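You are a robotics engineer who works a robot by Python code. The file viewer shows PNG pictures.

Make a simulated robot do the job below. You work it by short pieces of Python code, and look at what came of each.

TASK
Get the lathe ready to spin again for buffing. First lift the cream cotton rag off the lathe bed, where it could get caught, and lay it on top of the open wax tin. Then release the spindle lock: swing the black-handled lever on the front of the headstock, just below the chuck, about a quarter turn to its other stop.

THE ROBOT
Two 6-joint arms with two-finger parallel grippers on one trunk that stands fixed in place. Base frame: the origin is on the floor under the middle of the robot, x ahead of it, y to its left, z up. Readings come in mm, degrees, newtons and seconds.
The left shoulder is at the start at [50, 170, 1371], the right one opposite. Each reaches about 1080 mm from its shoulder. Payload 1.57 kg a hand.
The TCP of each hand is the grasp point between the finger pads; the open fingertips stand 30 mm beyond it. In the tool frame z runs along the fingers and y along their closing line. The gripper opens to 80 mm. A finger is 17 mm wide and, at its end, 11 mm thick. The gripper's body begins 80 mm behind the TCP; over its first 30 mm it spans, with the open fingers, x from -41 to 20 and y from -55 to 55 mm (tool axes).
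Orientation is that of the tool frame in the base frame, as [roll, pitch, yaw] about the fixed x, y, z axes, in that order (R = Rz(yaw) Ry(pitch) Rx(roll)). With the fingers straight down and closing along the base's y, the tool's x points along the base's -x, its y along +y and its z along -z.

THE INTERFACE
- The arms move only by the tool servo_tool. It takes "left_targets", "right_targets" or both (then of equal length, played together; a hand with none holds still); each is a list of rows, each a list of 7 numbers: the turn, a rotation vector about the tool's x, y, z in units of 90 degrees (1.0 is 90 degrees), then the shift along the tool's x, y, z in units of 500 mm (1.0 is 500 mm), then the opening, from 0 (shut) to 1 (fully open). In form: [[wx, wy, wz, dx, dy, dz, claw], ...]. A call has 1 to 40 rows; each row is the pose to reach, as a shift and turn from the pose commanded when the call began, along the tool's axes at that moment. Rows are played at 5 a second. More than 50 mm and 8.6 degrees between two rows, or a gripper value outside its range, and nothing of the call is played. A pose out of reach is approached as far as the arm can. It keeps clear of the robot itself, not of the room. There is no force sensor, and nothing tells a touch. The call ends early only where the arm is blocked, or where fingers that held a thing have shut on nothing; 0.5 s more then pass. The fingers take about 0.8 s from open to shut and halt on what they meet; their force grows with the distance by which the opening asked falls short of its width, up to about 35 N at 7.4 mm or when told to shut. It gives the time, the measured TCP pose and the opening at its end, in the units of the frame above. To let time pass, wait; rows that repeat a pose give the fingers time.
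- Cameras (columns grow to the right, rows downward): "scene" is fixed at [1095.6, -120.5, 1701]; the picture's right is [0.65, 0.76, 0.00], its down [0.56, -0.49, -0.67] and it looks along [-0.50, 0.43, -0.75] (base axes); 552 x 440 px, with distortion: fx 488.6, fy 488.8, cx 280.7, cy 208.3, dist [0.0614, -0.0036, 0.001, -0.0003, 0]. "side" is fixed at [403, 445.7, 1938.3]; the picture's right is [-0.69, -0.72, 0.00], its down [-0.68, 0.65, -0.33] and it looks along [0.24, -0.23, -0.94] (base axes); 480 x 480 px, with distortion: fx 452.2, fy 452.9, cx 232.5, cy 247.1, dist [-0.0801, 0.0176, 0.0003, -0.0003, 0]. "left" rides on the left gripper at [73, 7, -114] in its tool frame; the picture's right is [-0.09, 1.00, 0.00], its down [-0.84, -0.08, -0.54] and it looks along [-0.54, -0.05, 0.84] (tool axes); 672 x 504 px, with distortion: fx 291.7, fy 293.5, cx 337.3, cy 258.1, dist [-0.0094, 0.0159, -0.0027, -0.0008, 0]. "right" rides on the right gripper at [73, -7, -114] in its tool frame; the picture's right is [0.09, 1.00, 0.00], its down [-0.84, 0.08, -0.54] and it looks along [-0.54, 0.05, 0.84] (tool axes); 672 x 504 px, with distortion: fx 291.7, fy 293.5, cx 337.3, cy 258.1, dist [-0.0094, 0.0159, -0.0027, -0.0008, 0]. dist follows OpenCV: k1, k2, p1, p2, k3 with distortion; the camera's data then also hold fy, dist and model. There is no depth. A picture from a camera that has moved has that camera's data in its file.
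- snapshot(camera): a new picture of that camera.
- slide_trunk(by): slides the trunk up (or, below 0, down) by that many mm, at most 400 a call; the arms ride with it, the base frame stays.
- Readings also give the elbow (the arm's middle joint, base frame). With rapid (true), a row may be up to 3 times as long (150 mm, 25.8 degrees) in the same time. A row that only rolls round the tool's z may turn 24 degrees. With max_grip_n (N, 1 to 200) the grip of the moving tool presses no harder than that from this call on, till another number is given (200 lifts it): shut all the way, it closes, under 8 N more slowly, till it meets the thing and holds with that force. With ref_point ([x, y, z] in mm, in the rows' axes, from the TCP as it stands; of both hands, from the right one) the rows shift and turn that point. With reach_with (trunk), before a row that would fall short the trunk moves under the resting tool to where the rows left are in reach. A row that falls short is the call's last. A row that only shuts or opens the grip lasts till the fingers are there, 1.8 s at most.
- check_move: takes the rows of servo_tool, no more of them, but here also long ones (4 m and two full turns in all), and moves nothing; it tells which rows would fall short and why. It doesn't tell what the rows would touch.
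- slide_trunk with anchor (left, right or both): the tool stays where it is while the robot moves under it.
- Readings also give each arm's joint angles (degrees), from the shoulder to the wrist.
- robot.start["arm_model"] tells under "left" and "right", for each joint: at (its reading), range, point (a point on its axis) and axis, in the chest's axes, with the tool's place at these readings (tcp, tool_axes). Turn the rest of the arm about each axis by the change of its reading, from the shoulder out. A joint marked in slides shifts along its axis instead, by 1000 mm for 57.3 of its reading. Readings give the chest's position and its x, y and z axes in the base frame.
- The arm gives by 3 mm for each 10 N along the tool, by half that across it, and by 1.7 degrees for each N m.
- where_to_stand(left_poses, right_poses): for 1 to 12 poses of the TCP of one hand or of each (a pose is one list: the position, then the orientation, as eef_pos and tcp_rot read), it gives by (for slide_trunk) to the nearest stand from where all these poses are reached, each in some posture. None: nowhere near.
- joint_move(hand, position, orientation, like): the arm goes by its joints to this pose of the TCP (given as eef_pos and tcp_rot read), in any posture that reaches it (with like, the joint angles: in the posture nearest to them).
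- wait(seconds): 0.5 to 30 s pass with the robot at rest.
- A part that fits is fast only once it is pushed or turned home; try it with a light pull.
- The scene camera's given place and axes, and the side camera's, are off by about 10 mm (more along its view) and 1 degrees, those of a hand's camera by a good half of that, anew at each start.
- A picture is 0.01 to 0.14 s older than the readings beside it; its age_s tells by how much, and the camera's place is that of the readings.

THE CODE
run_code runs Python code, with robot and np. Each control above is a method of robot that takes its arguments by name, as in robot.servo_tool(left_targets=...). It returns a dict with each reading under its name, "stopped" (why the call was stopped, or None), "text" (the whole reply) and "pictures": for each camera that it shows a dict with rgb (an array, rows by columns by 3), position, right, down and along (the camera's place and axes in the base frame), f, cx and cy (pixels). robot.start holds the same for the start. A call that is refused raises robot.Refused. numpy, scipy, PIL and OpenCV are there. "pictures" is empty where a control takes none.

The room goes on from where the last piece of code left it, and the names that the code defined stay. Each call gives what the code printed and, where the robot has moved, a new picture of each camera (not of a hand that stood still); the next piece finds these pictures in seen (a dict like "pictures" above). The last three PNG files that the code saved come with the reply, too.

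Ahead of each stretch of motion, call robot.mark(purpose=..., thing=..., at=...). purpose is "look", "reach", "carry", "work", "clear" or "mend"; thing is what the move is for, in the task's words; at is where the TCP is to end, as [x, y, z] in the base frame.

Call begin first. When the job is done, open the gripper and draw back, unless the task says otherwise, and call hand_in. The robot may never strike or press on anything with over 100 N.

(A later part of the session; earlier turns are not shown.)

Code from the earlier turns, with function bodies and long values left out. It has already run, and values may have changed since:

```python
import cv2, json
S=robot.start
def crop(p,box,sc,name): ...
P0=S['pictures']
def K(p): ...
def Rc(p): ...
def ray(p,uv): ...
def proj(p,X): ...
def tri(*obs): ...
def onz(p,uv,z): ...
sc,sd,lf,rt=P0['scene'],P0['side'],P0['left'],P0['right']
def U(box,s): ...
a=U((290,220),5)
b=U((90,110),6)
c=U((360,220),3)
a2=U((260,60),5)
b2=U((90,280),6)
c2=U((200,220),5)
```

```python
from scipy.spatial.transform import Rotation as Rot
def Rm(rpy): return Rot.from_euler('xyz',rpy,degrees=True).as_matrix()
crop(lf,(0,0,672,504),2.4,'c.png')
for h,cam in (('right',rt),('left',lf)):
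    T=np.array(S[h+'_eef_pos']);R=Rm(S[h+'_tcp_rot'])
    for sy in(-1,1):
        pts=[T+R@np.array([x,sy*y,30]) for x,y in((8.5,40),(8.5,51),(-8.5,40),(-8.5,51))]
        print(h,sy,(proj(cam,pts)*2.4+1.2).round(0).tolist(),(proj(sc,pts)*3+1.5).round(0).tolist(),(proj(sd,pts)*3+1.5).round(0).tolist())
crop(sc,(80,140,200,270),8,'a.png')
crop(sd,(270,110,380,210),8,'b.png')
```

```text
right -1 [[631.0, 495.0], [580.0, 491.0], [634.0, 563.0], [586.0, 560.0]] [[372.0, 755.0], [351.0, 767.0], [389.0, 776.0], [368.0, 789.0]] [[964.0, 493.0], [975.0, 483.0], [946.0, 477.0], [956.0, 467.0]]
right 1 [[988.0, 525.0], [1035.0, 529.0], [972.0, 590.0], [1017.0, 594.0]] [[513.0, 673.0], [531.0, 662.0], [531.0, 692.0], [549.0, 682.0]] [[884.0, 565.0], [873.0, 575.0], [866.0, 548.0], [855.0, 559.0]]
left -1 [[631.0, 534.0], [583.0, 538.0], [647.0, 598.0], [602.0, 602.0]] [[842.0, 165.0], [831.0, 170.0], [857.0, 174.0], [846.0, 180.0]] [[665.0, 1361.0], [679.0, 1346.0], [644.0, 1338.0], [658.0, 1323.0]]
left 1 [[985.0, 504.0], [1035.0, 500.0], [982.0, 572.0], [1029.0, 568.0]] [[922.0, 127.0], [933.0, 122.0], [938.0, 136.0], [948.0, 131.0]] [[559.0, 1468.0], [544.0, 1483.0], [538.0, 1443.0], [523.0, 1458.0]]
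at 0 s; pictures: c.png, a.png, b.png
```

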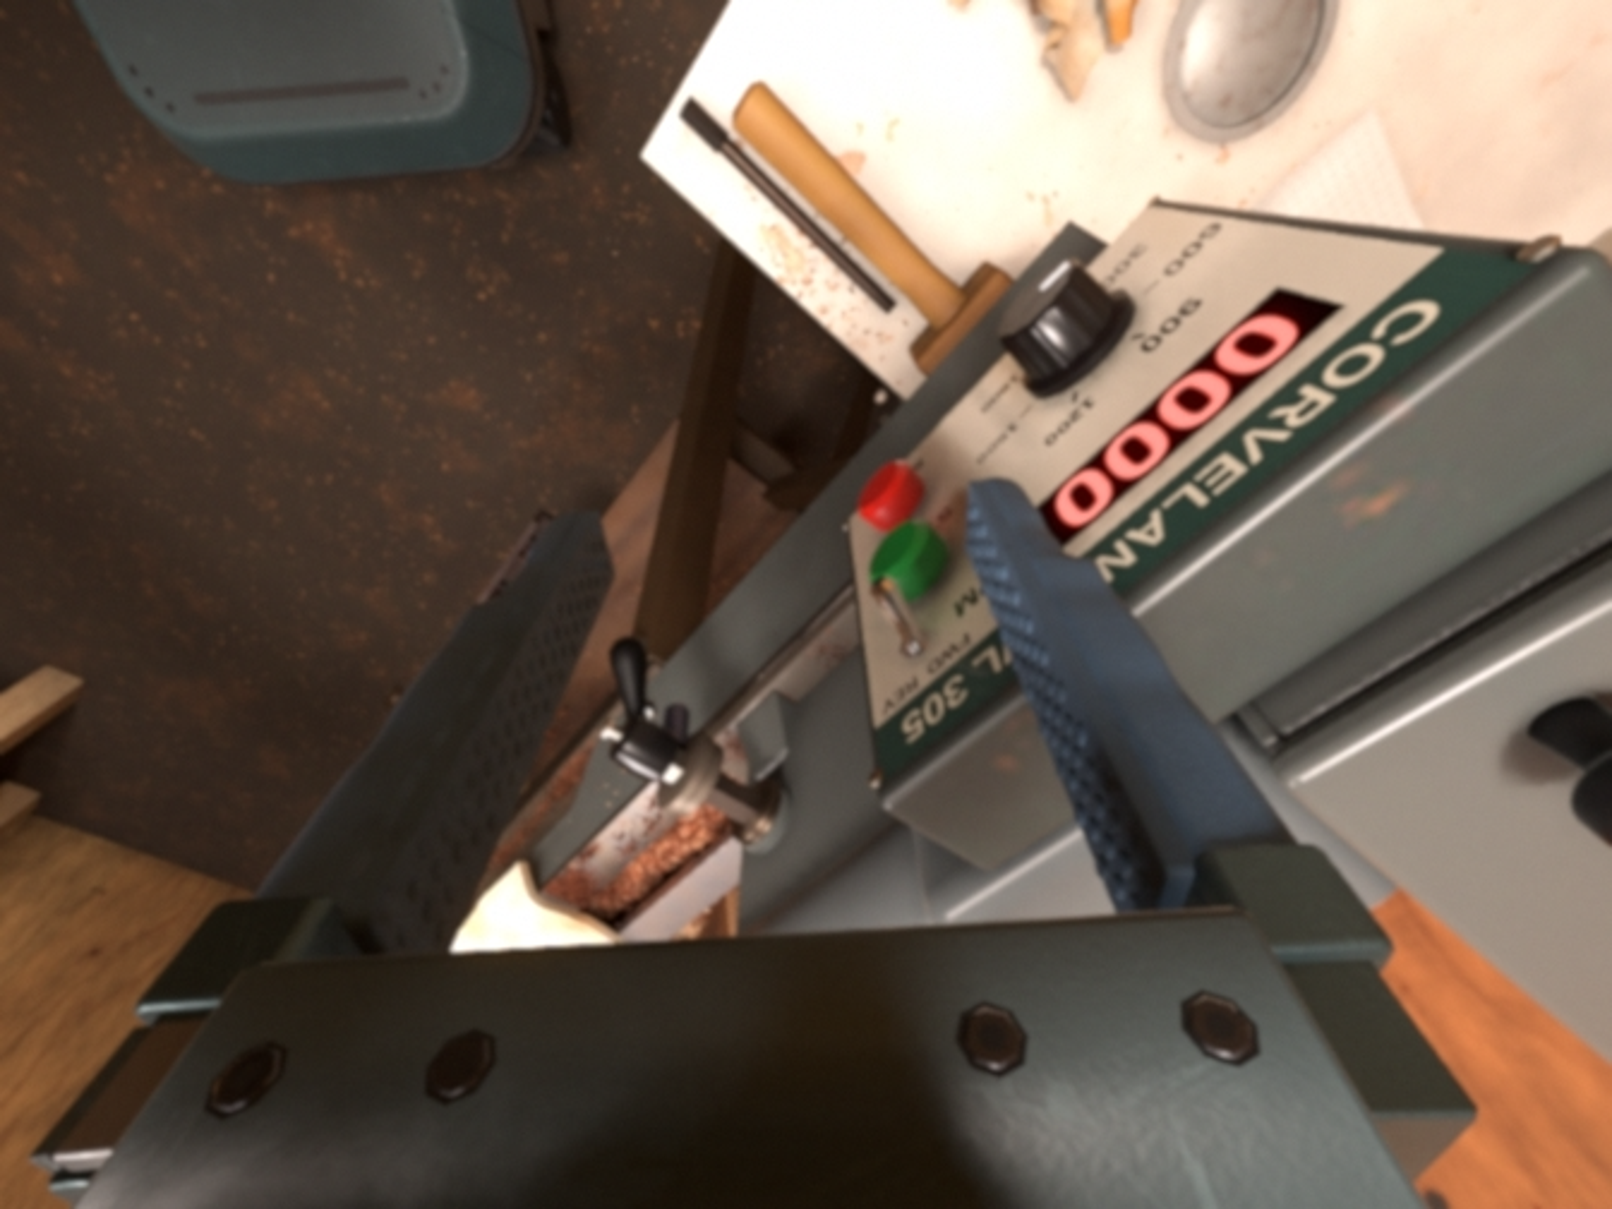

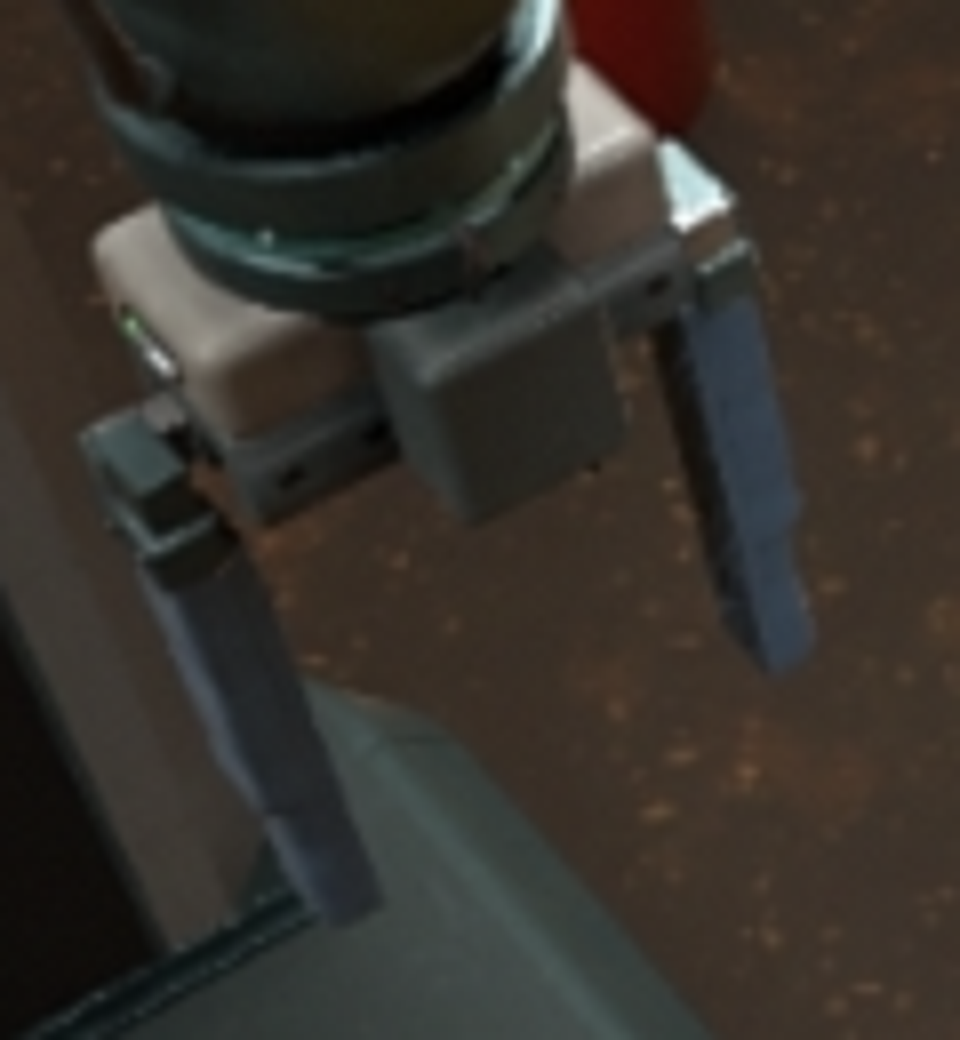

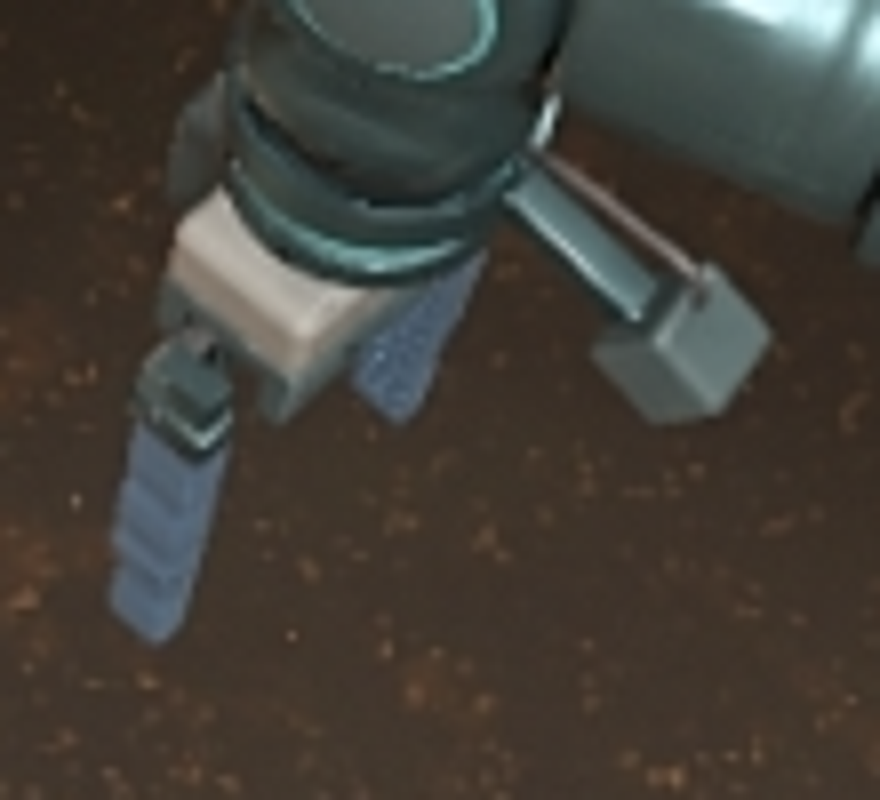

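```python
from scipy.optimize import least_squares
for k in P0: P0[k]['name']=k
names=['scene','side','left','right']
CAL={n:np.zeros(6) for n in names}
def corr(p,c=None):
    c=CAL[p['name']] if c is None else c
    R=Rc(p); u,_,vt=np.linalg.svd(R); R=u@vt
    q=dict(p); q['position']=np.array(p['position'])+R.T@c[:3]
    R2=Rot.from_rotvec(np.radians(c[3:])).as_matrix()@R
    q['right'],q['down'],q['along']=R2; return q
s3=U((0,0),3);h24=U((0,0),2.4);sa=U((80,140),8);sb=U((270,110),8)
def tp(h,x,y,z,St=S): return np.array(St[h+'_eef_pos'])+Rm(St[h+'_tcp_rot'])@np.array([x,y,z])
known=[(sc,sa(383,905),tp('right',-8.5,-40,30),1),(sc,sa(333,930),tp('right',-8.5,-50,30),1),
 (sc,sa(775,675),tp('right',-8.5,40,30),1),(sc,sa(727,625),tp('right',8.5,40,30),1),
 (sd,sb(158,648),tp('right',8.5,50,30),1),(sd,sb(110,603),tp('right',-8.5,50,30),1),
 (sd,sb(400,427),tp('right',8.5,-40,30),1),(sd,sb(352,383),tp('right',-8.5,-40,30),1),
 (sc,s3(843,167),tp('left',-8.5,-50,30),1.5),(sc,s3(936,125),tp('left',-8.5,40,30),1.5),
 (rt,h24(600,510),tp('right',8.5,-40,30),2),(rt,h24(604,575),tp('right',-8.5,-40,30),2),
 (rt,h24(960,537),tp('right',8.5,40,30),2),(rt,h24(946,600),tp('right',-8.5,40,30),2),
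 (lf,h24(600,515),tp('left',8.5,-40,30),2),(lf,h24(613,575),tp('left',-8.5,-40,30),2),
 (lf,h24(968,483),tp('left',8.5,40,30),2),(lf,h24(965,550),tp('left',-8.5,40,30),2)]
free={
'ragFH':[(sc,a(155,130)),(sd,b(538,930)),(rt,c(549,60)),(lf,h24(523,860))],
'ragBH':[(sc,a(512,122)),(sd,b(182,905)),(rt,c(673,268))],
'ragFT':[(sc,a(143,432)),(sd,b(557,570))],
'tin':[(sc,a(418,640)),(sd,b(351,220))],
'ball':[(sc,a2(203,357)),(sd,b2(640,612)),(lf,c2(310,265))],
'screw':[(sc,a2(222,323)),(sd,b2(612,555)),(lf,c2(265,430))],
'hub':[(sc,a2(262,325)),(sd,b2(553,555)),(lf,c2(340,465))],
'disc':[(sc,a2(325,330)),(sd,b2(473,553)),(lf,c2(440,510))],
'root':[(sc,a2(415,335)),(sd,b2(352,553)),(lf,c2(575,590))],
'bolt':[(sc,a2(317,724)),(sd,b2(516,307)),(rt,h24(1549,380))],
'bolt2':[(sc,a2(256,760)),(sd,b2(590,352)),(rt,h24(1498,312))],
'floorbolt':[(sc,s3(792,967)),(sd,s3(727,1226)),(rt,h24(1102,33))],
'fer1':[(sc,s3(869,1044)),(sd,s3(624,766)),(rt,h24(997,468))],
'fer3':[(sc,s3(852,1291)),(sd,s3(630,604)),(rt,h24(841,579))],
'table':[(sc,s3(750,533)),(sd,s3(780,1323)),(lf,h24(641,154))],
'red':[(sc,s3(946,250)),(lf,h24(890,497))],
'green':[(sc,s3(949,195)),(lf,h24(910,560))],
'slotA':[(sc,s3(272,1056)),(sd,s3(1138,1000)),(lf,h24(195,99))],
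'slotB':[(sc,s3(478,921)),(sd,s3(1011,1141)),(lf,h24(409,83))],
'rail':[(sc,s3(920,927)),(sd,s3(584,775)),(rt,h24(1099,518))],
}
def BA():
    keys=list(free); X0=np.array([tri(*free[k])[0] for k in keys])
    def res(x):
        C={n:x[6*i:6*i+6] for i,n in enumerate(names)};r=[]
        for n in names:
            s=np.array([8,8,14,.8,.8,.8]) if n in('scene','side') else np.array([5,5,6,.5,.5,.5])
            r+=list(C[n]/s)
        for p,uv,X,s in known: r+=list((proj(corr(p,C[p['name']]),X)[0]-uv)/s)
        for i,k in enumerate(keys):
            for p,uv in free[k]: r+=list((proj(corr(p,C[p['name']]),x[24+3*i:27+3*i])[0]-uv)/0.7)
        return np.array(r)
    o=least_squares(res,np.r_[np.zeros(24),X0.ravel()],loss='soft_l1',f_scale=1.5,x_scale='jac')
    for i,n in enumerate(names): CAL[n]=o.x[6*i:6*i+6]; print(n,CAL[n].round(2))
    PT={k:o.x[24+3*i:27+3*i] for i,k in enumerate(keys)}
    for k in keys: print(k,PT[k].round(1),[round(float(np.linalg.norm(proj(corr(p),PT[k])[0]-uv)),1) for p,uv in free[k]])
    print([round(float(np.linalg.norm(proj(corr(p),X)[0]-uv)),1) for p,uv,X,s in known])
    return PT
PT=BA()
```

```text
scene [ 3.27  7.42 -0.13  0.12  0.11  0.02]
side [-0.37 -4.07  6.96  0.24 -0.24 -0.25]
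left [ 4.61  1.83  5.44  0.84 -0.31  0.26]
right [ 5.61 -2.43 -0.61 -0.08 -0.28 -0.42]
ragFH [711.9 316.4 928.9] [0.6, 0.3, 0.3, 0.4]
ragBH [807.1 410.6 950.5] [0.3, 0.4, 0.2]
ragFT [812.  212.7 947.3] [0.1, 0.1]
tin [ 944.3  189.9 1028.2] [0.0, 0.1]
ball [485.9 464.  997.5] [0.2, 0.2, 0.1]
screw [ 503.4  457.6 1031.3] [0.3, 0.5, 0.2]
hub [ 515.8  470.8 1030.4] [0.2, 0.1, 0.0]
disc [ 534.   489.4 1028. ] [0.4, 0.3, 0.3]
root [ 561.6  516.6 1028.6] [0.1, 0.7, 0.4]
bolt [610.9 423.5 887.7] [0.4, 0.3, 0.2]
bolt2 [585.  413.3 848.5] [0.4, 0.2, 0.2]
floorbolt [362.8 425.4  10.8] [0.1, 0.1, 0.1]
fer1 [747.1 207.7 694.3] [0.4, 0.2, 0.2]
fer3 [865.8  87.6 694.1] [0.1, 0.7, 0.4]
table [292.5 455.4 713.4] [0.3, 0.5, 0.2]
red [ 404.1  584.9 1026.5] [0.1, 0.0]
green [ 403.5  586.3 1074.6] [0.5, 0.2]
slotA [ 201.8 -121.5  266.8] [0.3, 0.5, 0.3]
slotB [201.6 118.2 260.1] [0.1, 0.6, 0.3]
rail [741.3 257.9 796.1] [0.4, 1.2, 0.8]
[0.9, 0.7, 1.2, 1.1, 0.3, 0.1, 0.1, 0.2, 1.0, 0.9, 0.8, 1.3, 0.8, 0.9, 1.7, 2.4, 0.8, 1.0]
at 0 s; pictures: none, as the robot has not moved
```

```python
C={k:corr(P0[k]) for k in P0}
csc,csd,clf,crt=C['scene'],C['side'],C['left'],C['right']
def line3(p1,uvs1,p2,uvs2):
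    ns=[];ds=[]
    for p,uvs in((p1,uvs1),(p2,uvs2)):
        o,d1=ray(p,uvs[0]);_,d2=ray(p,uvs[1]);n=np.cross(d1,d2);n/=np.linalg.norm(n);ns.append(n);ds.append(n@o)
    d=np.cross(*ns);d/=np.linalg.norm(d)
    X=np.linalg.solve(np.array(ns+[d]),ds+[d@np.array([810,313,950])]);return X.round(1),d.round(4)
print('spindle',line3(csc,[a2(530,290),a2(563,770)],csd,[b2(205,360),b(275,565)]))
print('back way rear edge',line3(csc,[a(478,60),a(560,990)],crt,[c(678,245),c(930,135)]))
print('front way front edge',line3(csc,[a(212,450),a(212,990)],csd,[b(500,545),b(530,60)]))
th=np.radians(45.2)
vv=np.array([np.cos(th),np.sin(th),0]);uu=np.array([np.sin(th),-np.cos(th),0]);zz=np.array([0,0,1.])
def L(X): X=np.array(X);return np.array([X@uu,X@vv,X[2]]).round(1)
def W(u,v,z): return u*uu+v*vv+z*zz
for k in PT: print(k,L(PT[k]))
print('stopper end',L(tri((csc,a2(563,785)),(csd,b(275,580)))[0]))
print('rag BT',L(onz(csc,a(558,467),948)))
for q in((230,630),(607,660),(410,468),(420,816)): print('tin rim',L(onz(csc,a(*q),1028)))
for q in((272,630),(562,660)): print('tin inner',L(onz(csc,a(*q),1028)))
for q in((212,990),(320,990),(448,990),(560,990)): print('ways',L(onz(csc,a(*q),945)))
print('panel corner',L(tri((csc,s3(968,150)),(clf,h24(890,800)))[0]))
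r=robot.check_move(right_targets=[[0,0,0,0,0,.1,1],[0,0,0,0,0,.2,1],[0,0,0,0,0,.4,1]]);print(r['text'])
r=robot.check_move(right_targets=[[0,0,0,0,0,.1,1],[0,0,0,0,0,.2,1],[0,0,0,0,0,.4,1]],left_targets=[[0,0,0,0,0,.1,1],[0,0,0,0,0,.2,1],[0,0,0,0,0,.4,1]]);print(r['text'])
```

```text
spindle (array([ 811.3,  320.6, 1103. ]), array([ 0.7056, -0.708 ,  0.0292]))
back way rear edge (array([850.4, 353.6, 946.1]), array([-0.7074,  0.7066,  0.0169]))
front way front edge (array([778.1, 280.6, 941.7]), array([ 0.7044, -0.7076,  0.0552]))
ragFH [282.2 726.1 928.9]
ragBH [283.3 860.1 950.5]
ragFT [426.3 723.1 947.3]
tin [ 536.3  800.2 1028.2]
ball [ 17.8 671.6 997.5]
screw [  34.8  679.4 1031.3]
hub [  34.2  697.5 1030.4]
disc [  34.1  723.5 1028. ]
root [  34.4  762.3 1028.6]
bolt [135.1 731.  887.7]
bolt2 [123.9 705.5 848.5]
floorbolt [-42.3 557.5  10.8]
fer1 [383.8 673.8 694.3]
fer3 [552.6 672.2 694.1]
table [-113.3  529.2  713.4]
red [-125.4  699.8 1026.5]
green [-126.9  700.3 1074.6]
slotA [228.8  56.  266.8]
slotB [ 59.7 225.9 260.1]
rail [344.2 705.3 796.1]
stopper end [ 350.6  798.6 1103.6]
rag BT [429.7 864.6 948. ]
tin rim [ 537.3  745.9 1028. ]
tin rim [ 538.1  853.8 1028. ]
tin rim [ 480.3  801.  1028. ]
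tin rim [ 587.6  797.6 1028. ]
tin inner [ 536.3  758.1 1028. ]
tin inner [ 539.1  841.  1028. ]
ways [609.3 746.7 945. ]
ways [606.9 778.4 945. ]
ways [603.9 816.  945. ]
ways [601.2 848.8 945. ]
panel corner [ -92.1  713.3 1134.7]
right hand would fall short: row 1, 2, 3 (row 1: the arm can't take that pose from this posture; short by 49.0 mm and 0.0 degrees; the last pose is in reach with the trunk moved by -200.0 mm; with reach_with the robot looks for a place from which the rows are in reach)
left hand would fall short: row 1, 2, 3 (row 1: the arm can't take that pose from this posture; short by 49.0 mm and 0.0 degrees; the last pose is in reach with the trunk moved by -200.0 mm; with reach_with the robot looks for a place from which the rows are in reach)
right hand would fall short: row 1, 2, 3 (row 1: the arm can't take that pose from this posture; short by 49.0 mm and 0.0 degrees; the last pose is in reach with the trunk moved by -200.0 mm; with reach_with the robot looks for a place from which the rows are in reach)
at 0 s; pictures: scene, side
```

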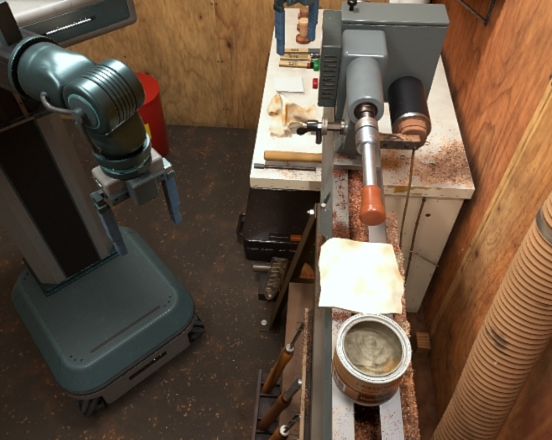

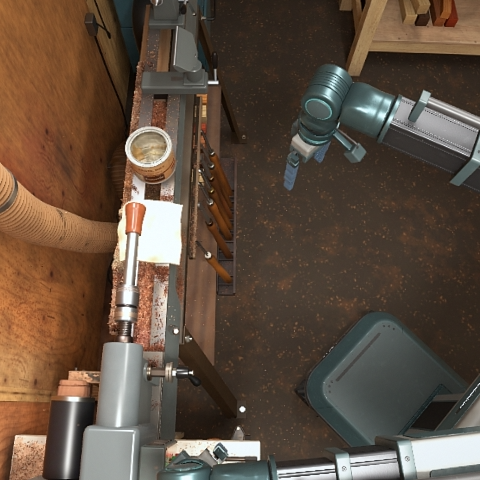

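```python
def onv(p,uv,v):
    o,d=ray(p,uv); return L(o+d*(v-o@vv)/(d@vv))
for q in((549,60),(490,90),(440,128),(390,165),(350,198),(318,224)): print('edge',onv(crt,c(*q),724))
for q in((538,930),(545,860),(551,800),(548,740),(546,680),(550,620),(557,570)): print('edge side',L(onz(csd,b(*q),940)))
for q in((155,130),(146,200),(148,260),(155,320),(151,380),(143,432)): print('edge scene',L(onz(csc,a(*q),940)))
for q in((1345,600),(1500,520),(1600,462),(720,945),(900,845)): print('way edge',onv(crt,h24(*q),747))
from scipy.spatial.transform import Slerp
ST=dict(S)
def upd(r):
    global ST
    ST.update({k:v for k,v in r.items() if k!='pictures'}); 
    print('stopped:',r['stopped'])
    for h in('left','right'): print(h,'L',L(ST[h+'_eef_pos']),'rot',ST[h+'_tcp_rot'],'open',ST[h+'_opening'],'q',ST[h+'_joint angles'])
    return r
def pose(h): return np.array(ST[h+'_eef_pos'],float),Rm(ST[h+'_tcp_rot'])
def wrist(h): T,R=pose(h); return T-220*R[:,2]
def torows(h,poses):
    T0,R0=pose(h)
    return [list(Rot.from_matrix(R0.T@R).as_rotvec(degrees=True)/90)+list(R0.T@(T-T0)/500)+[float(g)] for T,R,g in poses]
def ease(n,a=.25):
    t=np.linspace(0,1,1001);v=np.minimum(1,np.minimum(t,1-t)/a);v=.5-.5*np.cos(np.pi*v);s=np.cumsum(v);s/=s[-1]
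    return np.interp(np.arange(1,n+1)/n,t,s)
def wpath(h,w1,R1,g1,n,g0=None):
    T0,R0=pose(h);w0=wrist(h);w1=np.array([w1[0],w1[1],w0[2]]);sl=Slerp([0,1],Rot.from_matrix([R0,R1]))
    g0=min(1,ST[h+'_opening']/80) if g0 is None else g0
    out=[]
    for s in ease(n):
        R=sl(min(s,1)).as_matrix();out.append((w0+(w1-w0)*s+220*R[:,2],R,g0+(g1-g0)*s))
    return out
def steps(rows):
    r=np.vstack([np.zeros(7),rows]);return (np.linalg.norm(np.diff(r[:,3:6],axis=0),axis=1).max()*500).round(1),max((Rot.from_rotvec(r[i,:3]*90,degrees=True).inv()*Rot.from_rotvec(r[i+1,:3]*90,degrees=True)).magnitude()*57.3 for i in range(len(rows))).round(1)
def Rrag(al):
    al=np.radians(al);return np.column_stack([-uu,np.sin(al)*vv+np.cos(al)*zz,np.cos(al)*vv-np.sin(al)*zz])
n=15
pr=wpath('right',W(356,455,0),Rrag(20),.55,n,g0=.55)
Rl=Rot.from_euler('z',30,degrees=True).as_matrix()@pose('left')[1]
pl=wpath('left',np.array([50,170,0])+412*np.array([np.cos(np.radians(80)),np.sin(np.radians(80)),0]),Rl,1,n,g0=1)
rr,rl=torows('right',pr),torows('left',pl);print(steps(rr),steps(rl),L(pr[-1][0]),L(pl[-1][0]))
print(robot.check_move(right_targets=rr,left_targets=rl)['text'])
```

```text
edge [283.2 724.  931.2]
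edge [308.2 724.  929.3]
edge [334.1 724.  934.4]
edge [360.3 724.  939.2]
edge [382.7 724.  944.9]
edge [400.7 724.  949.4]
edge side [279.  724.2 940. ]
edge side [307.2 722.9 940. ]
edge side [331.8 721.8 940. ]
edge side [356.7 724.2 940. ]
edge side [382.  726.2 940. ]
edge side [407.8 726.  940. ]
edge side [429.6 724.3 940. ]
edge scene [289.3 725.3 940. ]
edge scene [322.6 722.5 940. ]
edge scene [349.8 723.8 940. ]
edge scene [375.8 726.7 940. ]
edge scene [400.8 725.7 940. ]
edge scene [422.1 723.2 940. ]
way edge [273.  747.  938.5]
way edge [199.8 747.  940.5]
way edge [156.3 747.  937.6]
way edge [746.5 747.  942.5]
way edge [573.6 747.  940.2]
Traceback (most recent call last):
  File "code8", line 39, in <module>
    rr,rl=torows('right',pr),torows('left',pl);print(steps(rr),steps(rl),L(pr[-1][0]),L(pl[-1][0]))
                                                     ~~~~~^^^^
  File "code8", line 32, in steps
    r=np.vstack([np.zeros(7),rows]);return (np.linalg.norm(np.diff(r[:,3:6],axis=0),axis=1).max()*500).round(1),max((Rot.from_rotvec(r[i,:3]*90,degrees=True).inv()*Rot.from_rotvec(r[i+1,:3]*90,degrees=True)).magnitude()*57.3 for i in range(len(rows))).round(1)
                                                                                                                ^^^^^^^^^^^^^^^^^^^^^^^^^^^^^^^^^^^^^^^^^^^^^^^^^^^^^^^^^^^^^^^^^^^^^^^^^^^^^^^^^^^^^^^^^^^^^^^^^^^^^^^^^^^^^^^^^^^^^^^^^^^^^^^^^^^^^^^^^^^^^^^^^
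AttributeError: 'float' object has no attribute 'round'
at 0 s; pictures: none, as the robot has not moved
```

```python
def steps(rows):
    r=np.vstack([np.zeros(7),rows]);return round(float(np.linalg.norm(np.diff(r[:,3:6],axis=0),axis=1).max()*500),1),round(float(max((Rot.from_rotvec(r[i,:3]*90,degrees=True).inv()*Rot.from_rotvec(r[i+1,:3]*90,degrees=True)).magnitude()*57.3 for i in range(len(rows)))),1)
print(steps(rr),steps(rl),L(pr[-1][0]),L(pl[-1][0]))
print([L(p[0]).tolist() for p in pl]);print([L(p[0]).tolist() for p in pr])
print(robot.check_move(right_targets=rr,left_targets=rl)['text'])
```

```text
(26.0, 7.3) (22.1, 2.7) [ 356.   661.7 1294.1] [-319.4  494.2 1149.9]
[[-129.3, 651.7, 1149.9], [-135.3, 646.7, 1149.9], [-148.0, 636.2, 1149.9], [-164.6, 622.5, 1149.9], [-181.5, 608.4, 1149.9], [-198.5, 594.3, 1149.9], [-215.5, 580.3, 1149.9], [-232.5, 566.2, 1149.9], [-249.5, 552.1, 1149.9], [-266.5, 538.0, 1149.9], [-283.5, 524.0, 1149.9], [-300.0, 510.2, 1149.9], [-312.6, 499.8, 1149.9], [-318.5, 494.9, 1149.9], [-319.4, 494.2, 1149.9]]
[[422.4, 461.6, 1149.3], [417.1, 469.5, 1149.5], [406.5, 486.2, 1151.0], [393.9, 508.2, 1155.3], [382.7, 530.5, 1162.2], [373.1, 552.3, 1171.7], [365.3, 573.1, 1183.6], [359.4, 592.7, 1197.6], [355.2, 610.6, 1213.6], [352.8, 626.6, 1231.3], [352.2, 640.5, 1250.4], [353.1, 651.7, 1270.1], [354.8, 658.6, 1285.5], [355.8, 661.3, 1292.9], [356.0, 661.7, 1294.1]]
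every row is in reach
at 0 s; pictures: scene, side
```

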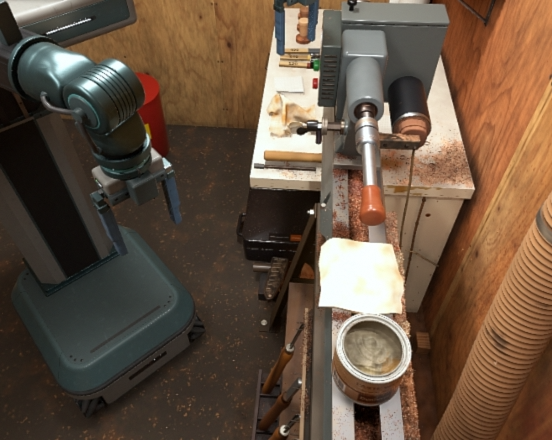

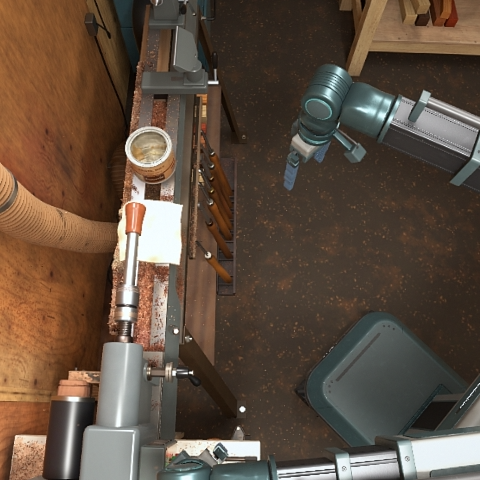

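```python
robot.mark(purpose='reach',thing='cream cotton rag',at=W(356,714,951).round().tolist())
r=upd(robot.servo_tool(right_targets=rr,left_targets=rl))
P1=r['pictures']
if r['stopped'] is None and L(ST['left_eef_pos'])[1]<505:
    r=upd(robot.slide_trunk(by=-343))
print(r['text'])
```

```text
stopped: None
left L [-240.7  560.1 1149.1] rot [179.7, -0.1, -162.4] open 79.9 q [66.4, 0.0, 0.9, 0.9, -0.2, -89.8, -48.7]
right L [ 353.6  607.9 1215.1] rot [135.1, 6.4, 151.4] open 43.9 q [-22.6, 0.0, 5.2, 5.2, 28.3, -53.1, 39.0]
time_s: 3.0
left_eef_pos: [223.9, 567.0, 1149.1]
left_tcp_rot: [179.7, -0.1, -162.4]
left_opening: 79.9
left_joint angles: [66.4, 0.0, 0.9, 0.9, -0.2, -89.8, -48.7]
left_elbow: [184.6, 477.4, 1371.4]
left hand out of reach, approached as far as the arm can: row 9 (row 9: the arm can't take that pose from this posture; short by 12.0 mm and 1.0 degrees)
right_eef_pos: [679.3, 182.2, 1215.1]
right_tcp_rot: [135.1, 6.4, 151.4]
right_opening: 43.9
right_joint angles: [-22.6, 0.0, 5.2, 5.2, 28.3, -53.1, 39.0]
right_elbow: [497.0, 13.8, 1371.4]
left joints allow a turn about the tool's z of: [120.0, -220.0]
right joints allow a turn about the tool's z of: [130.0, -210.0]
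trunk travel left (down, up): [-876.0, 94.0]
chest position: [1.1, 1.0, 1370.2]
chest axes: [[1.0, 0.0, -0.0007], [0.0, 1.0, -0.0009], [0.0007, 0.0009, 1.0]]
at 3 s; pictures: scene, right, left, side
```

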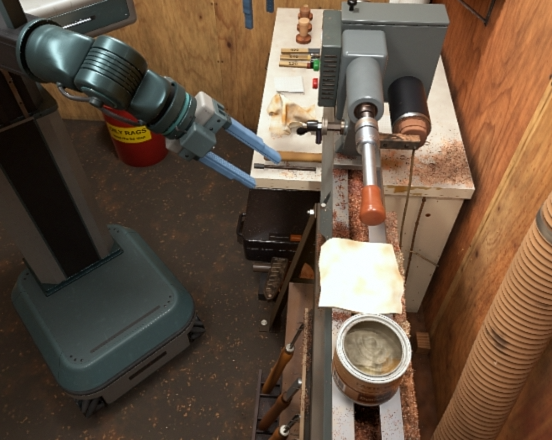

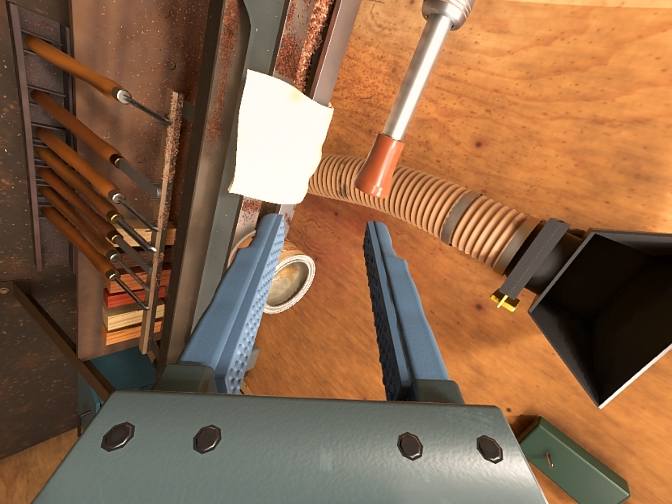

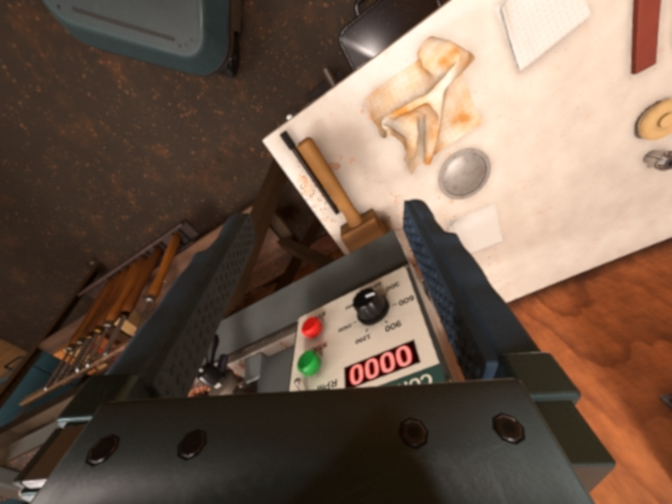

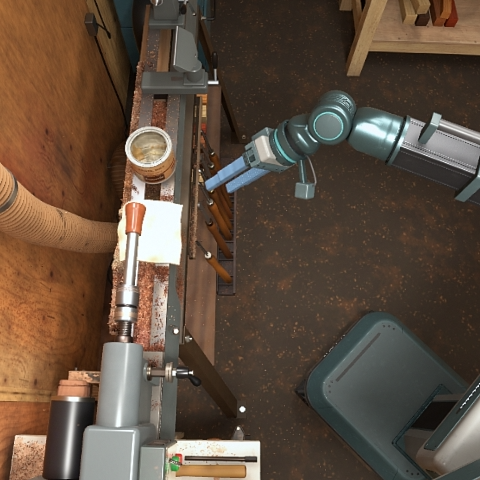

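```python
def pics():
    d={}
    for k,p in seen.items(): q=dict(p);q['name']=k;d[k]=q
    return d
P1=pics();S1=dict(ST)
n=9
pr=wpath('right',W(356,455,0),Rrag(20),.55,n,g0=.55)
T0,R0=pose('left');sh=np.array([50,170,T0[2]]);pl=[]
for s in ease(n):
    Q=Rot.from_euler('z',18*s,degrees=True).as_matrix();pl.append((sh+Q@(T0-sh)*(1+.02*s),Q@R0,1))
rr,rl=torows('right',pr),torows('left',pl);print(steps(rr),steps(rl),L(pl[-1][0]))
ck=robot.check_move(right_targets=rr,left_targets=rl)['text'];print(ck)
if 'every row' in ck:
    robot.mark(purpose='reach',thing='cream cotton rag',at=W(356,714,951).round().tolist())
    r=upd(robot.servo_tool(right_targets=rr,left_targets=rl));print(r['text'])
```

```text
(14.7, 4.4) (20.5, 2.7) [-363.4  498.7 1149.1]
every row is in reach
stopped: None
left L [-355.1  506.8 1148.8] rot [-179.8, 0.0, -145.7] open 79.9 q [83.1, 0.0, 1.2, 1.2, 0.1, -90.0, -48.8]
right L [ 356.8  660.  1293.1] rot [110.4, 0.4, 135.4] open 43.9 q [-24.6, 0.0, 5.0, 5.0, 43.3, -28.7, 42.6]
time_s: 5.2
left_eef_pos: [105.1, 609.8, 1148.8]
left_tcp_rot: [-179.8, 0.0, -145.7]
left_opening: 79.9
left_joint angles: [83.1, 0.0, 1.2, 1.2, 0.1, -90.0, -48.8]
left_elbow: [92.9, 509.1, 1371.2]
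left hand out of reach, approached as far as the arm can: row 8 (row 8: the arm can't take that pose from this posture; short by 8.0 mm and 1.0 degrees)
right_eef_pos: [718.3, 216.9, 1293.1]
right_tcp_rot: [110.4, 0.4, 135.4]
right_opening: 43.9
right_joint angles: [-24.6, 0.0, 5.0, 5.0, 43.3, -28.7, 42.6]
right_elbow: [482.3, 27.5, 1369.0]
left joints allow a turn about the tool's z of: [120.0, -220.0]
right joints allow a turn about the tool's z of: [130.0, -210.0]
trunk travel left (down, up): [-876.0, 94.0]
chest position: [1.0, 1.1, 1370.2]
chest axes: [[1.0, 0.0, -0.0006], [0.0, 1.0, -0.001], [0.0006, 0.001, 1.0]]
at 5 s; pictures: scene, right, left, side
```

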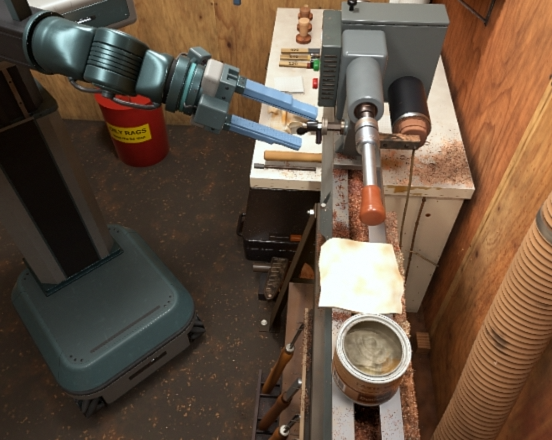

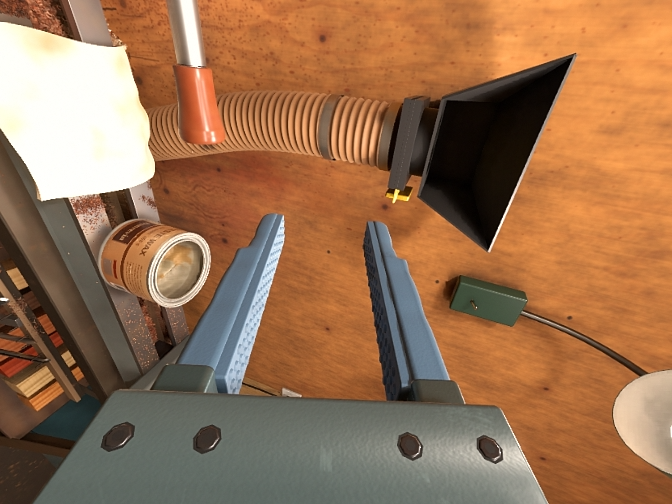

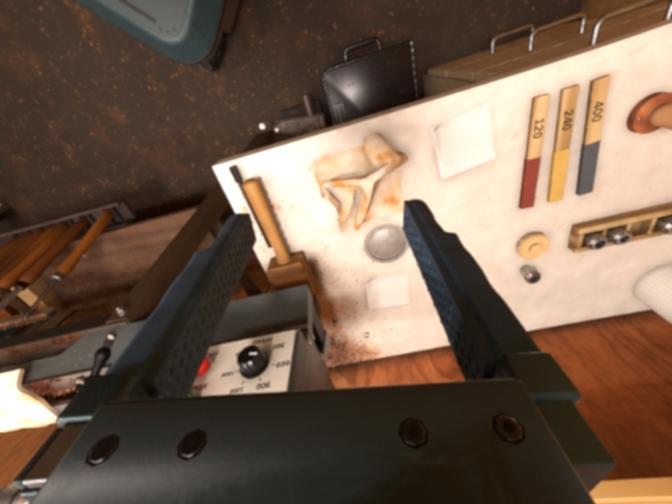

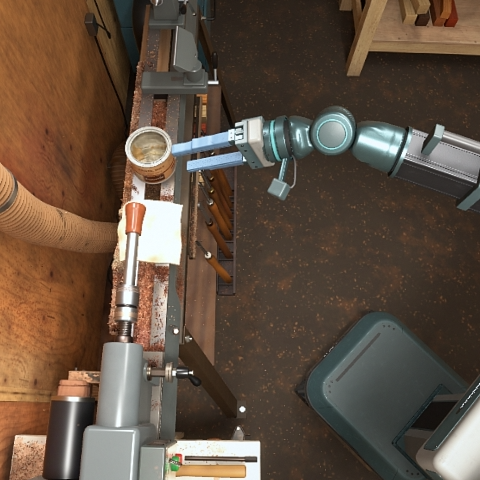

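```python
P2=pics();S2=dict(ST)
r1,r2=corr(P1['right']),corr(P2['right'])
for nm,q1,q2 in(('hood a',(601,408),(490,251)),('hood b',(528,312),(418,194)),('hood c',(590,231),(441,100)),('stopper',(372,192),(202,141)),('ragFT',(228,192),(40,199))):
    X,e=tri((r1,q1),(r2,q2));print(nm,L(X),e)
robot.mark(purpose='reach',thing='cream cotton rag',at=W(356,714,951).round().tolist())
r=upd(robot.slide_trunk(by=-342))
```

```text
hood a [ 492.8 1009.3 1442. ] [0.4, 0.4]
hood b [ 442.1 1048.2 1313. ] [1.5, 1.5]
hood c [ 301.3 1040.5 1310.9] [1.3, 1.3]
stopper [ 348.7  788.9 1116. ] [0.8, 0.8]
ragFT [435.  739.7 926.9] [0.5, 0.5]
stopped: None
left L [-355.4  504.5  807. ] rot [-179.8, -0.1, -145.7] open 79.9 q [83.1, 0.0, 1.2, 1.2, 0.0, -90.0, -48.8]
right L [357.1 660.7 950.6] rot [110.3, 0.4, 135.4] open 43.9 q [-24.6, 0.0, 5.0, 5.0, 43.4, -28.6, 42.4]
at 10 s; pictures: scene, right, left, side
```

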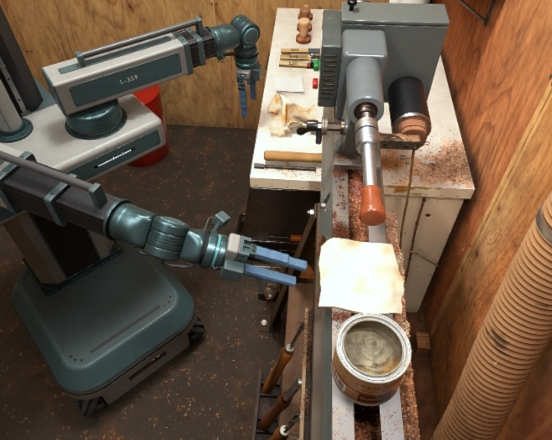

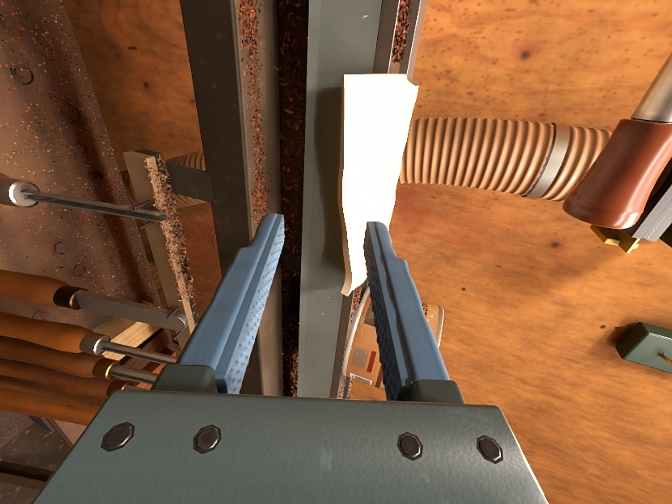

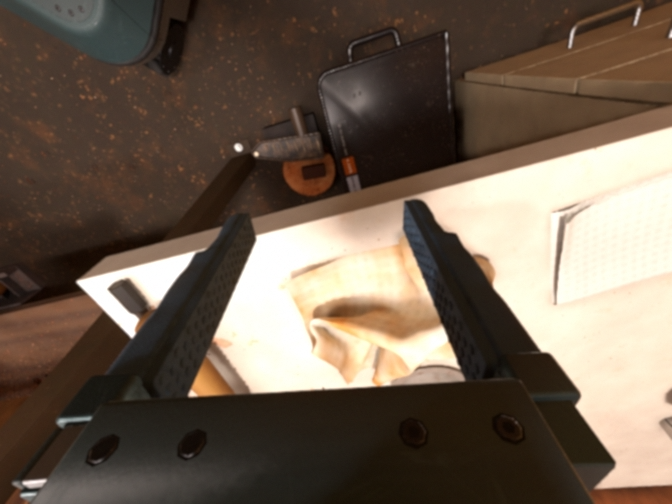

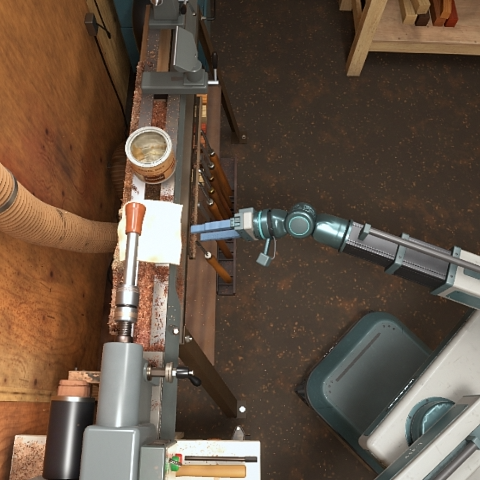

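```python
P3=pics();S3=dict(ST)
crop(P3['right'],(240,0,460,400),3.5,'a.png')
crop(P1['right'],(170,0,370,300),4.5,'b.png')
crop(P3['side'],(150,180,290,290),8,'c.png')
```

```text
at 10 s; pictures: a.png, b.png, c.png
```

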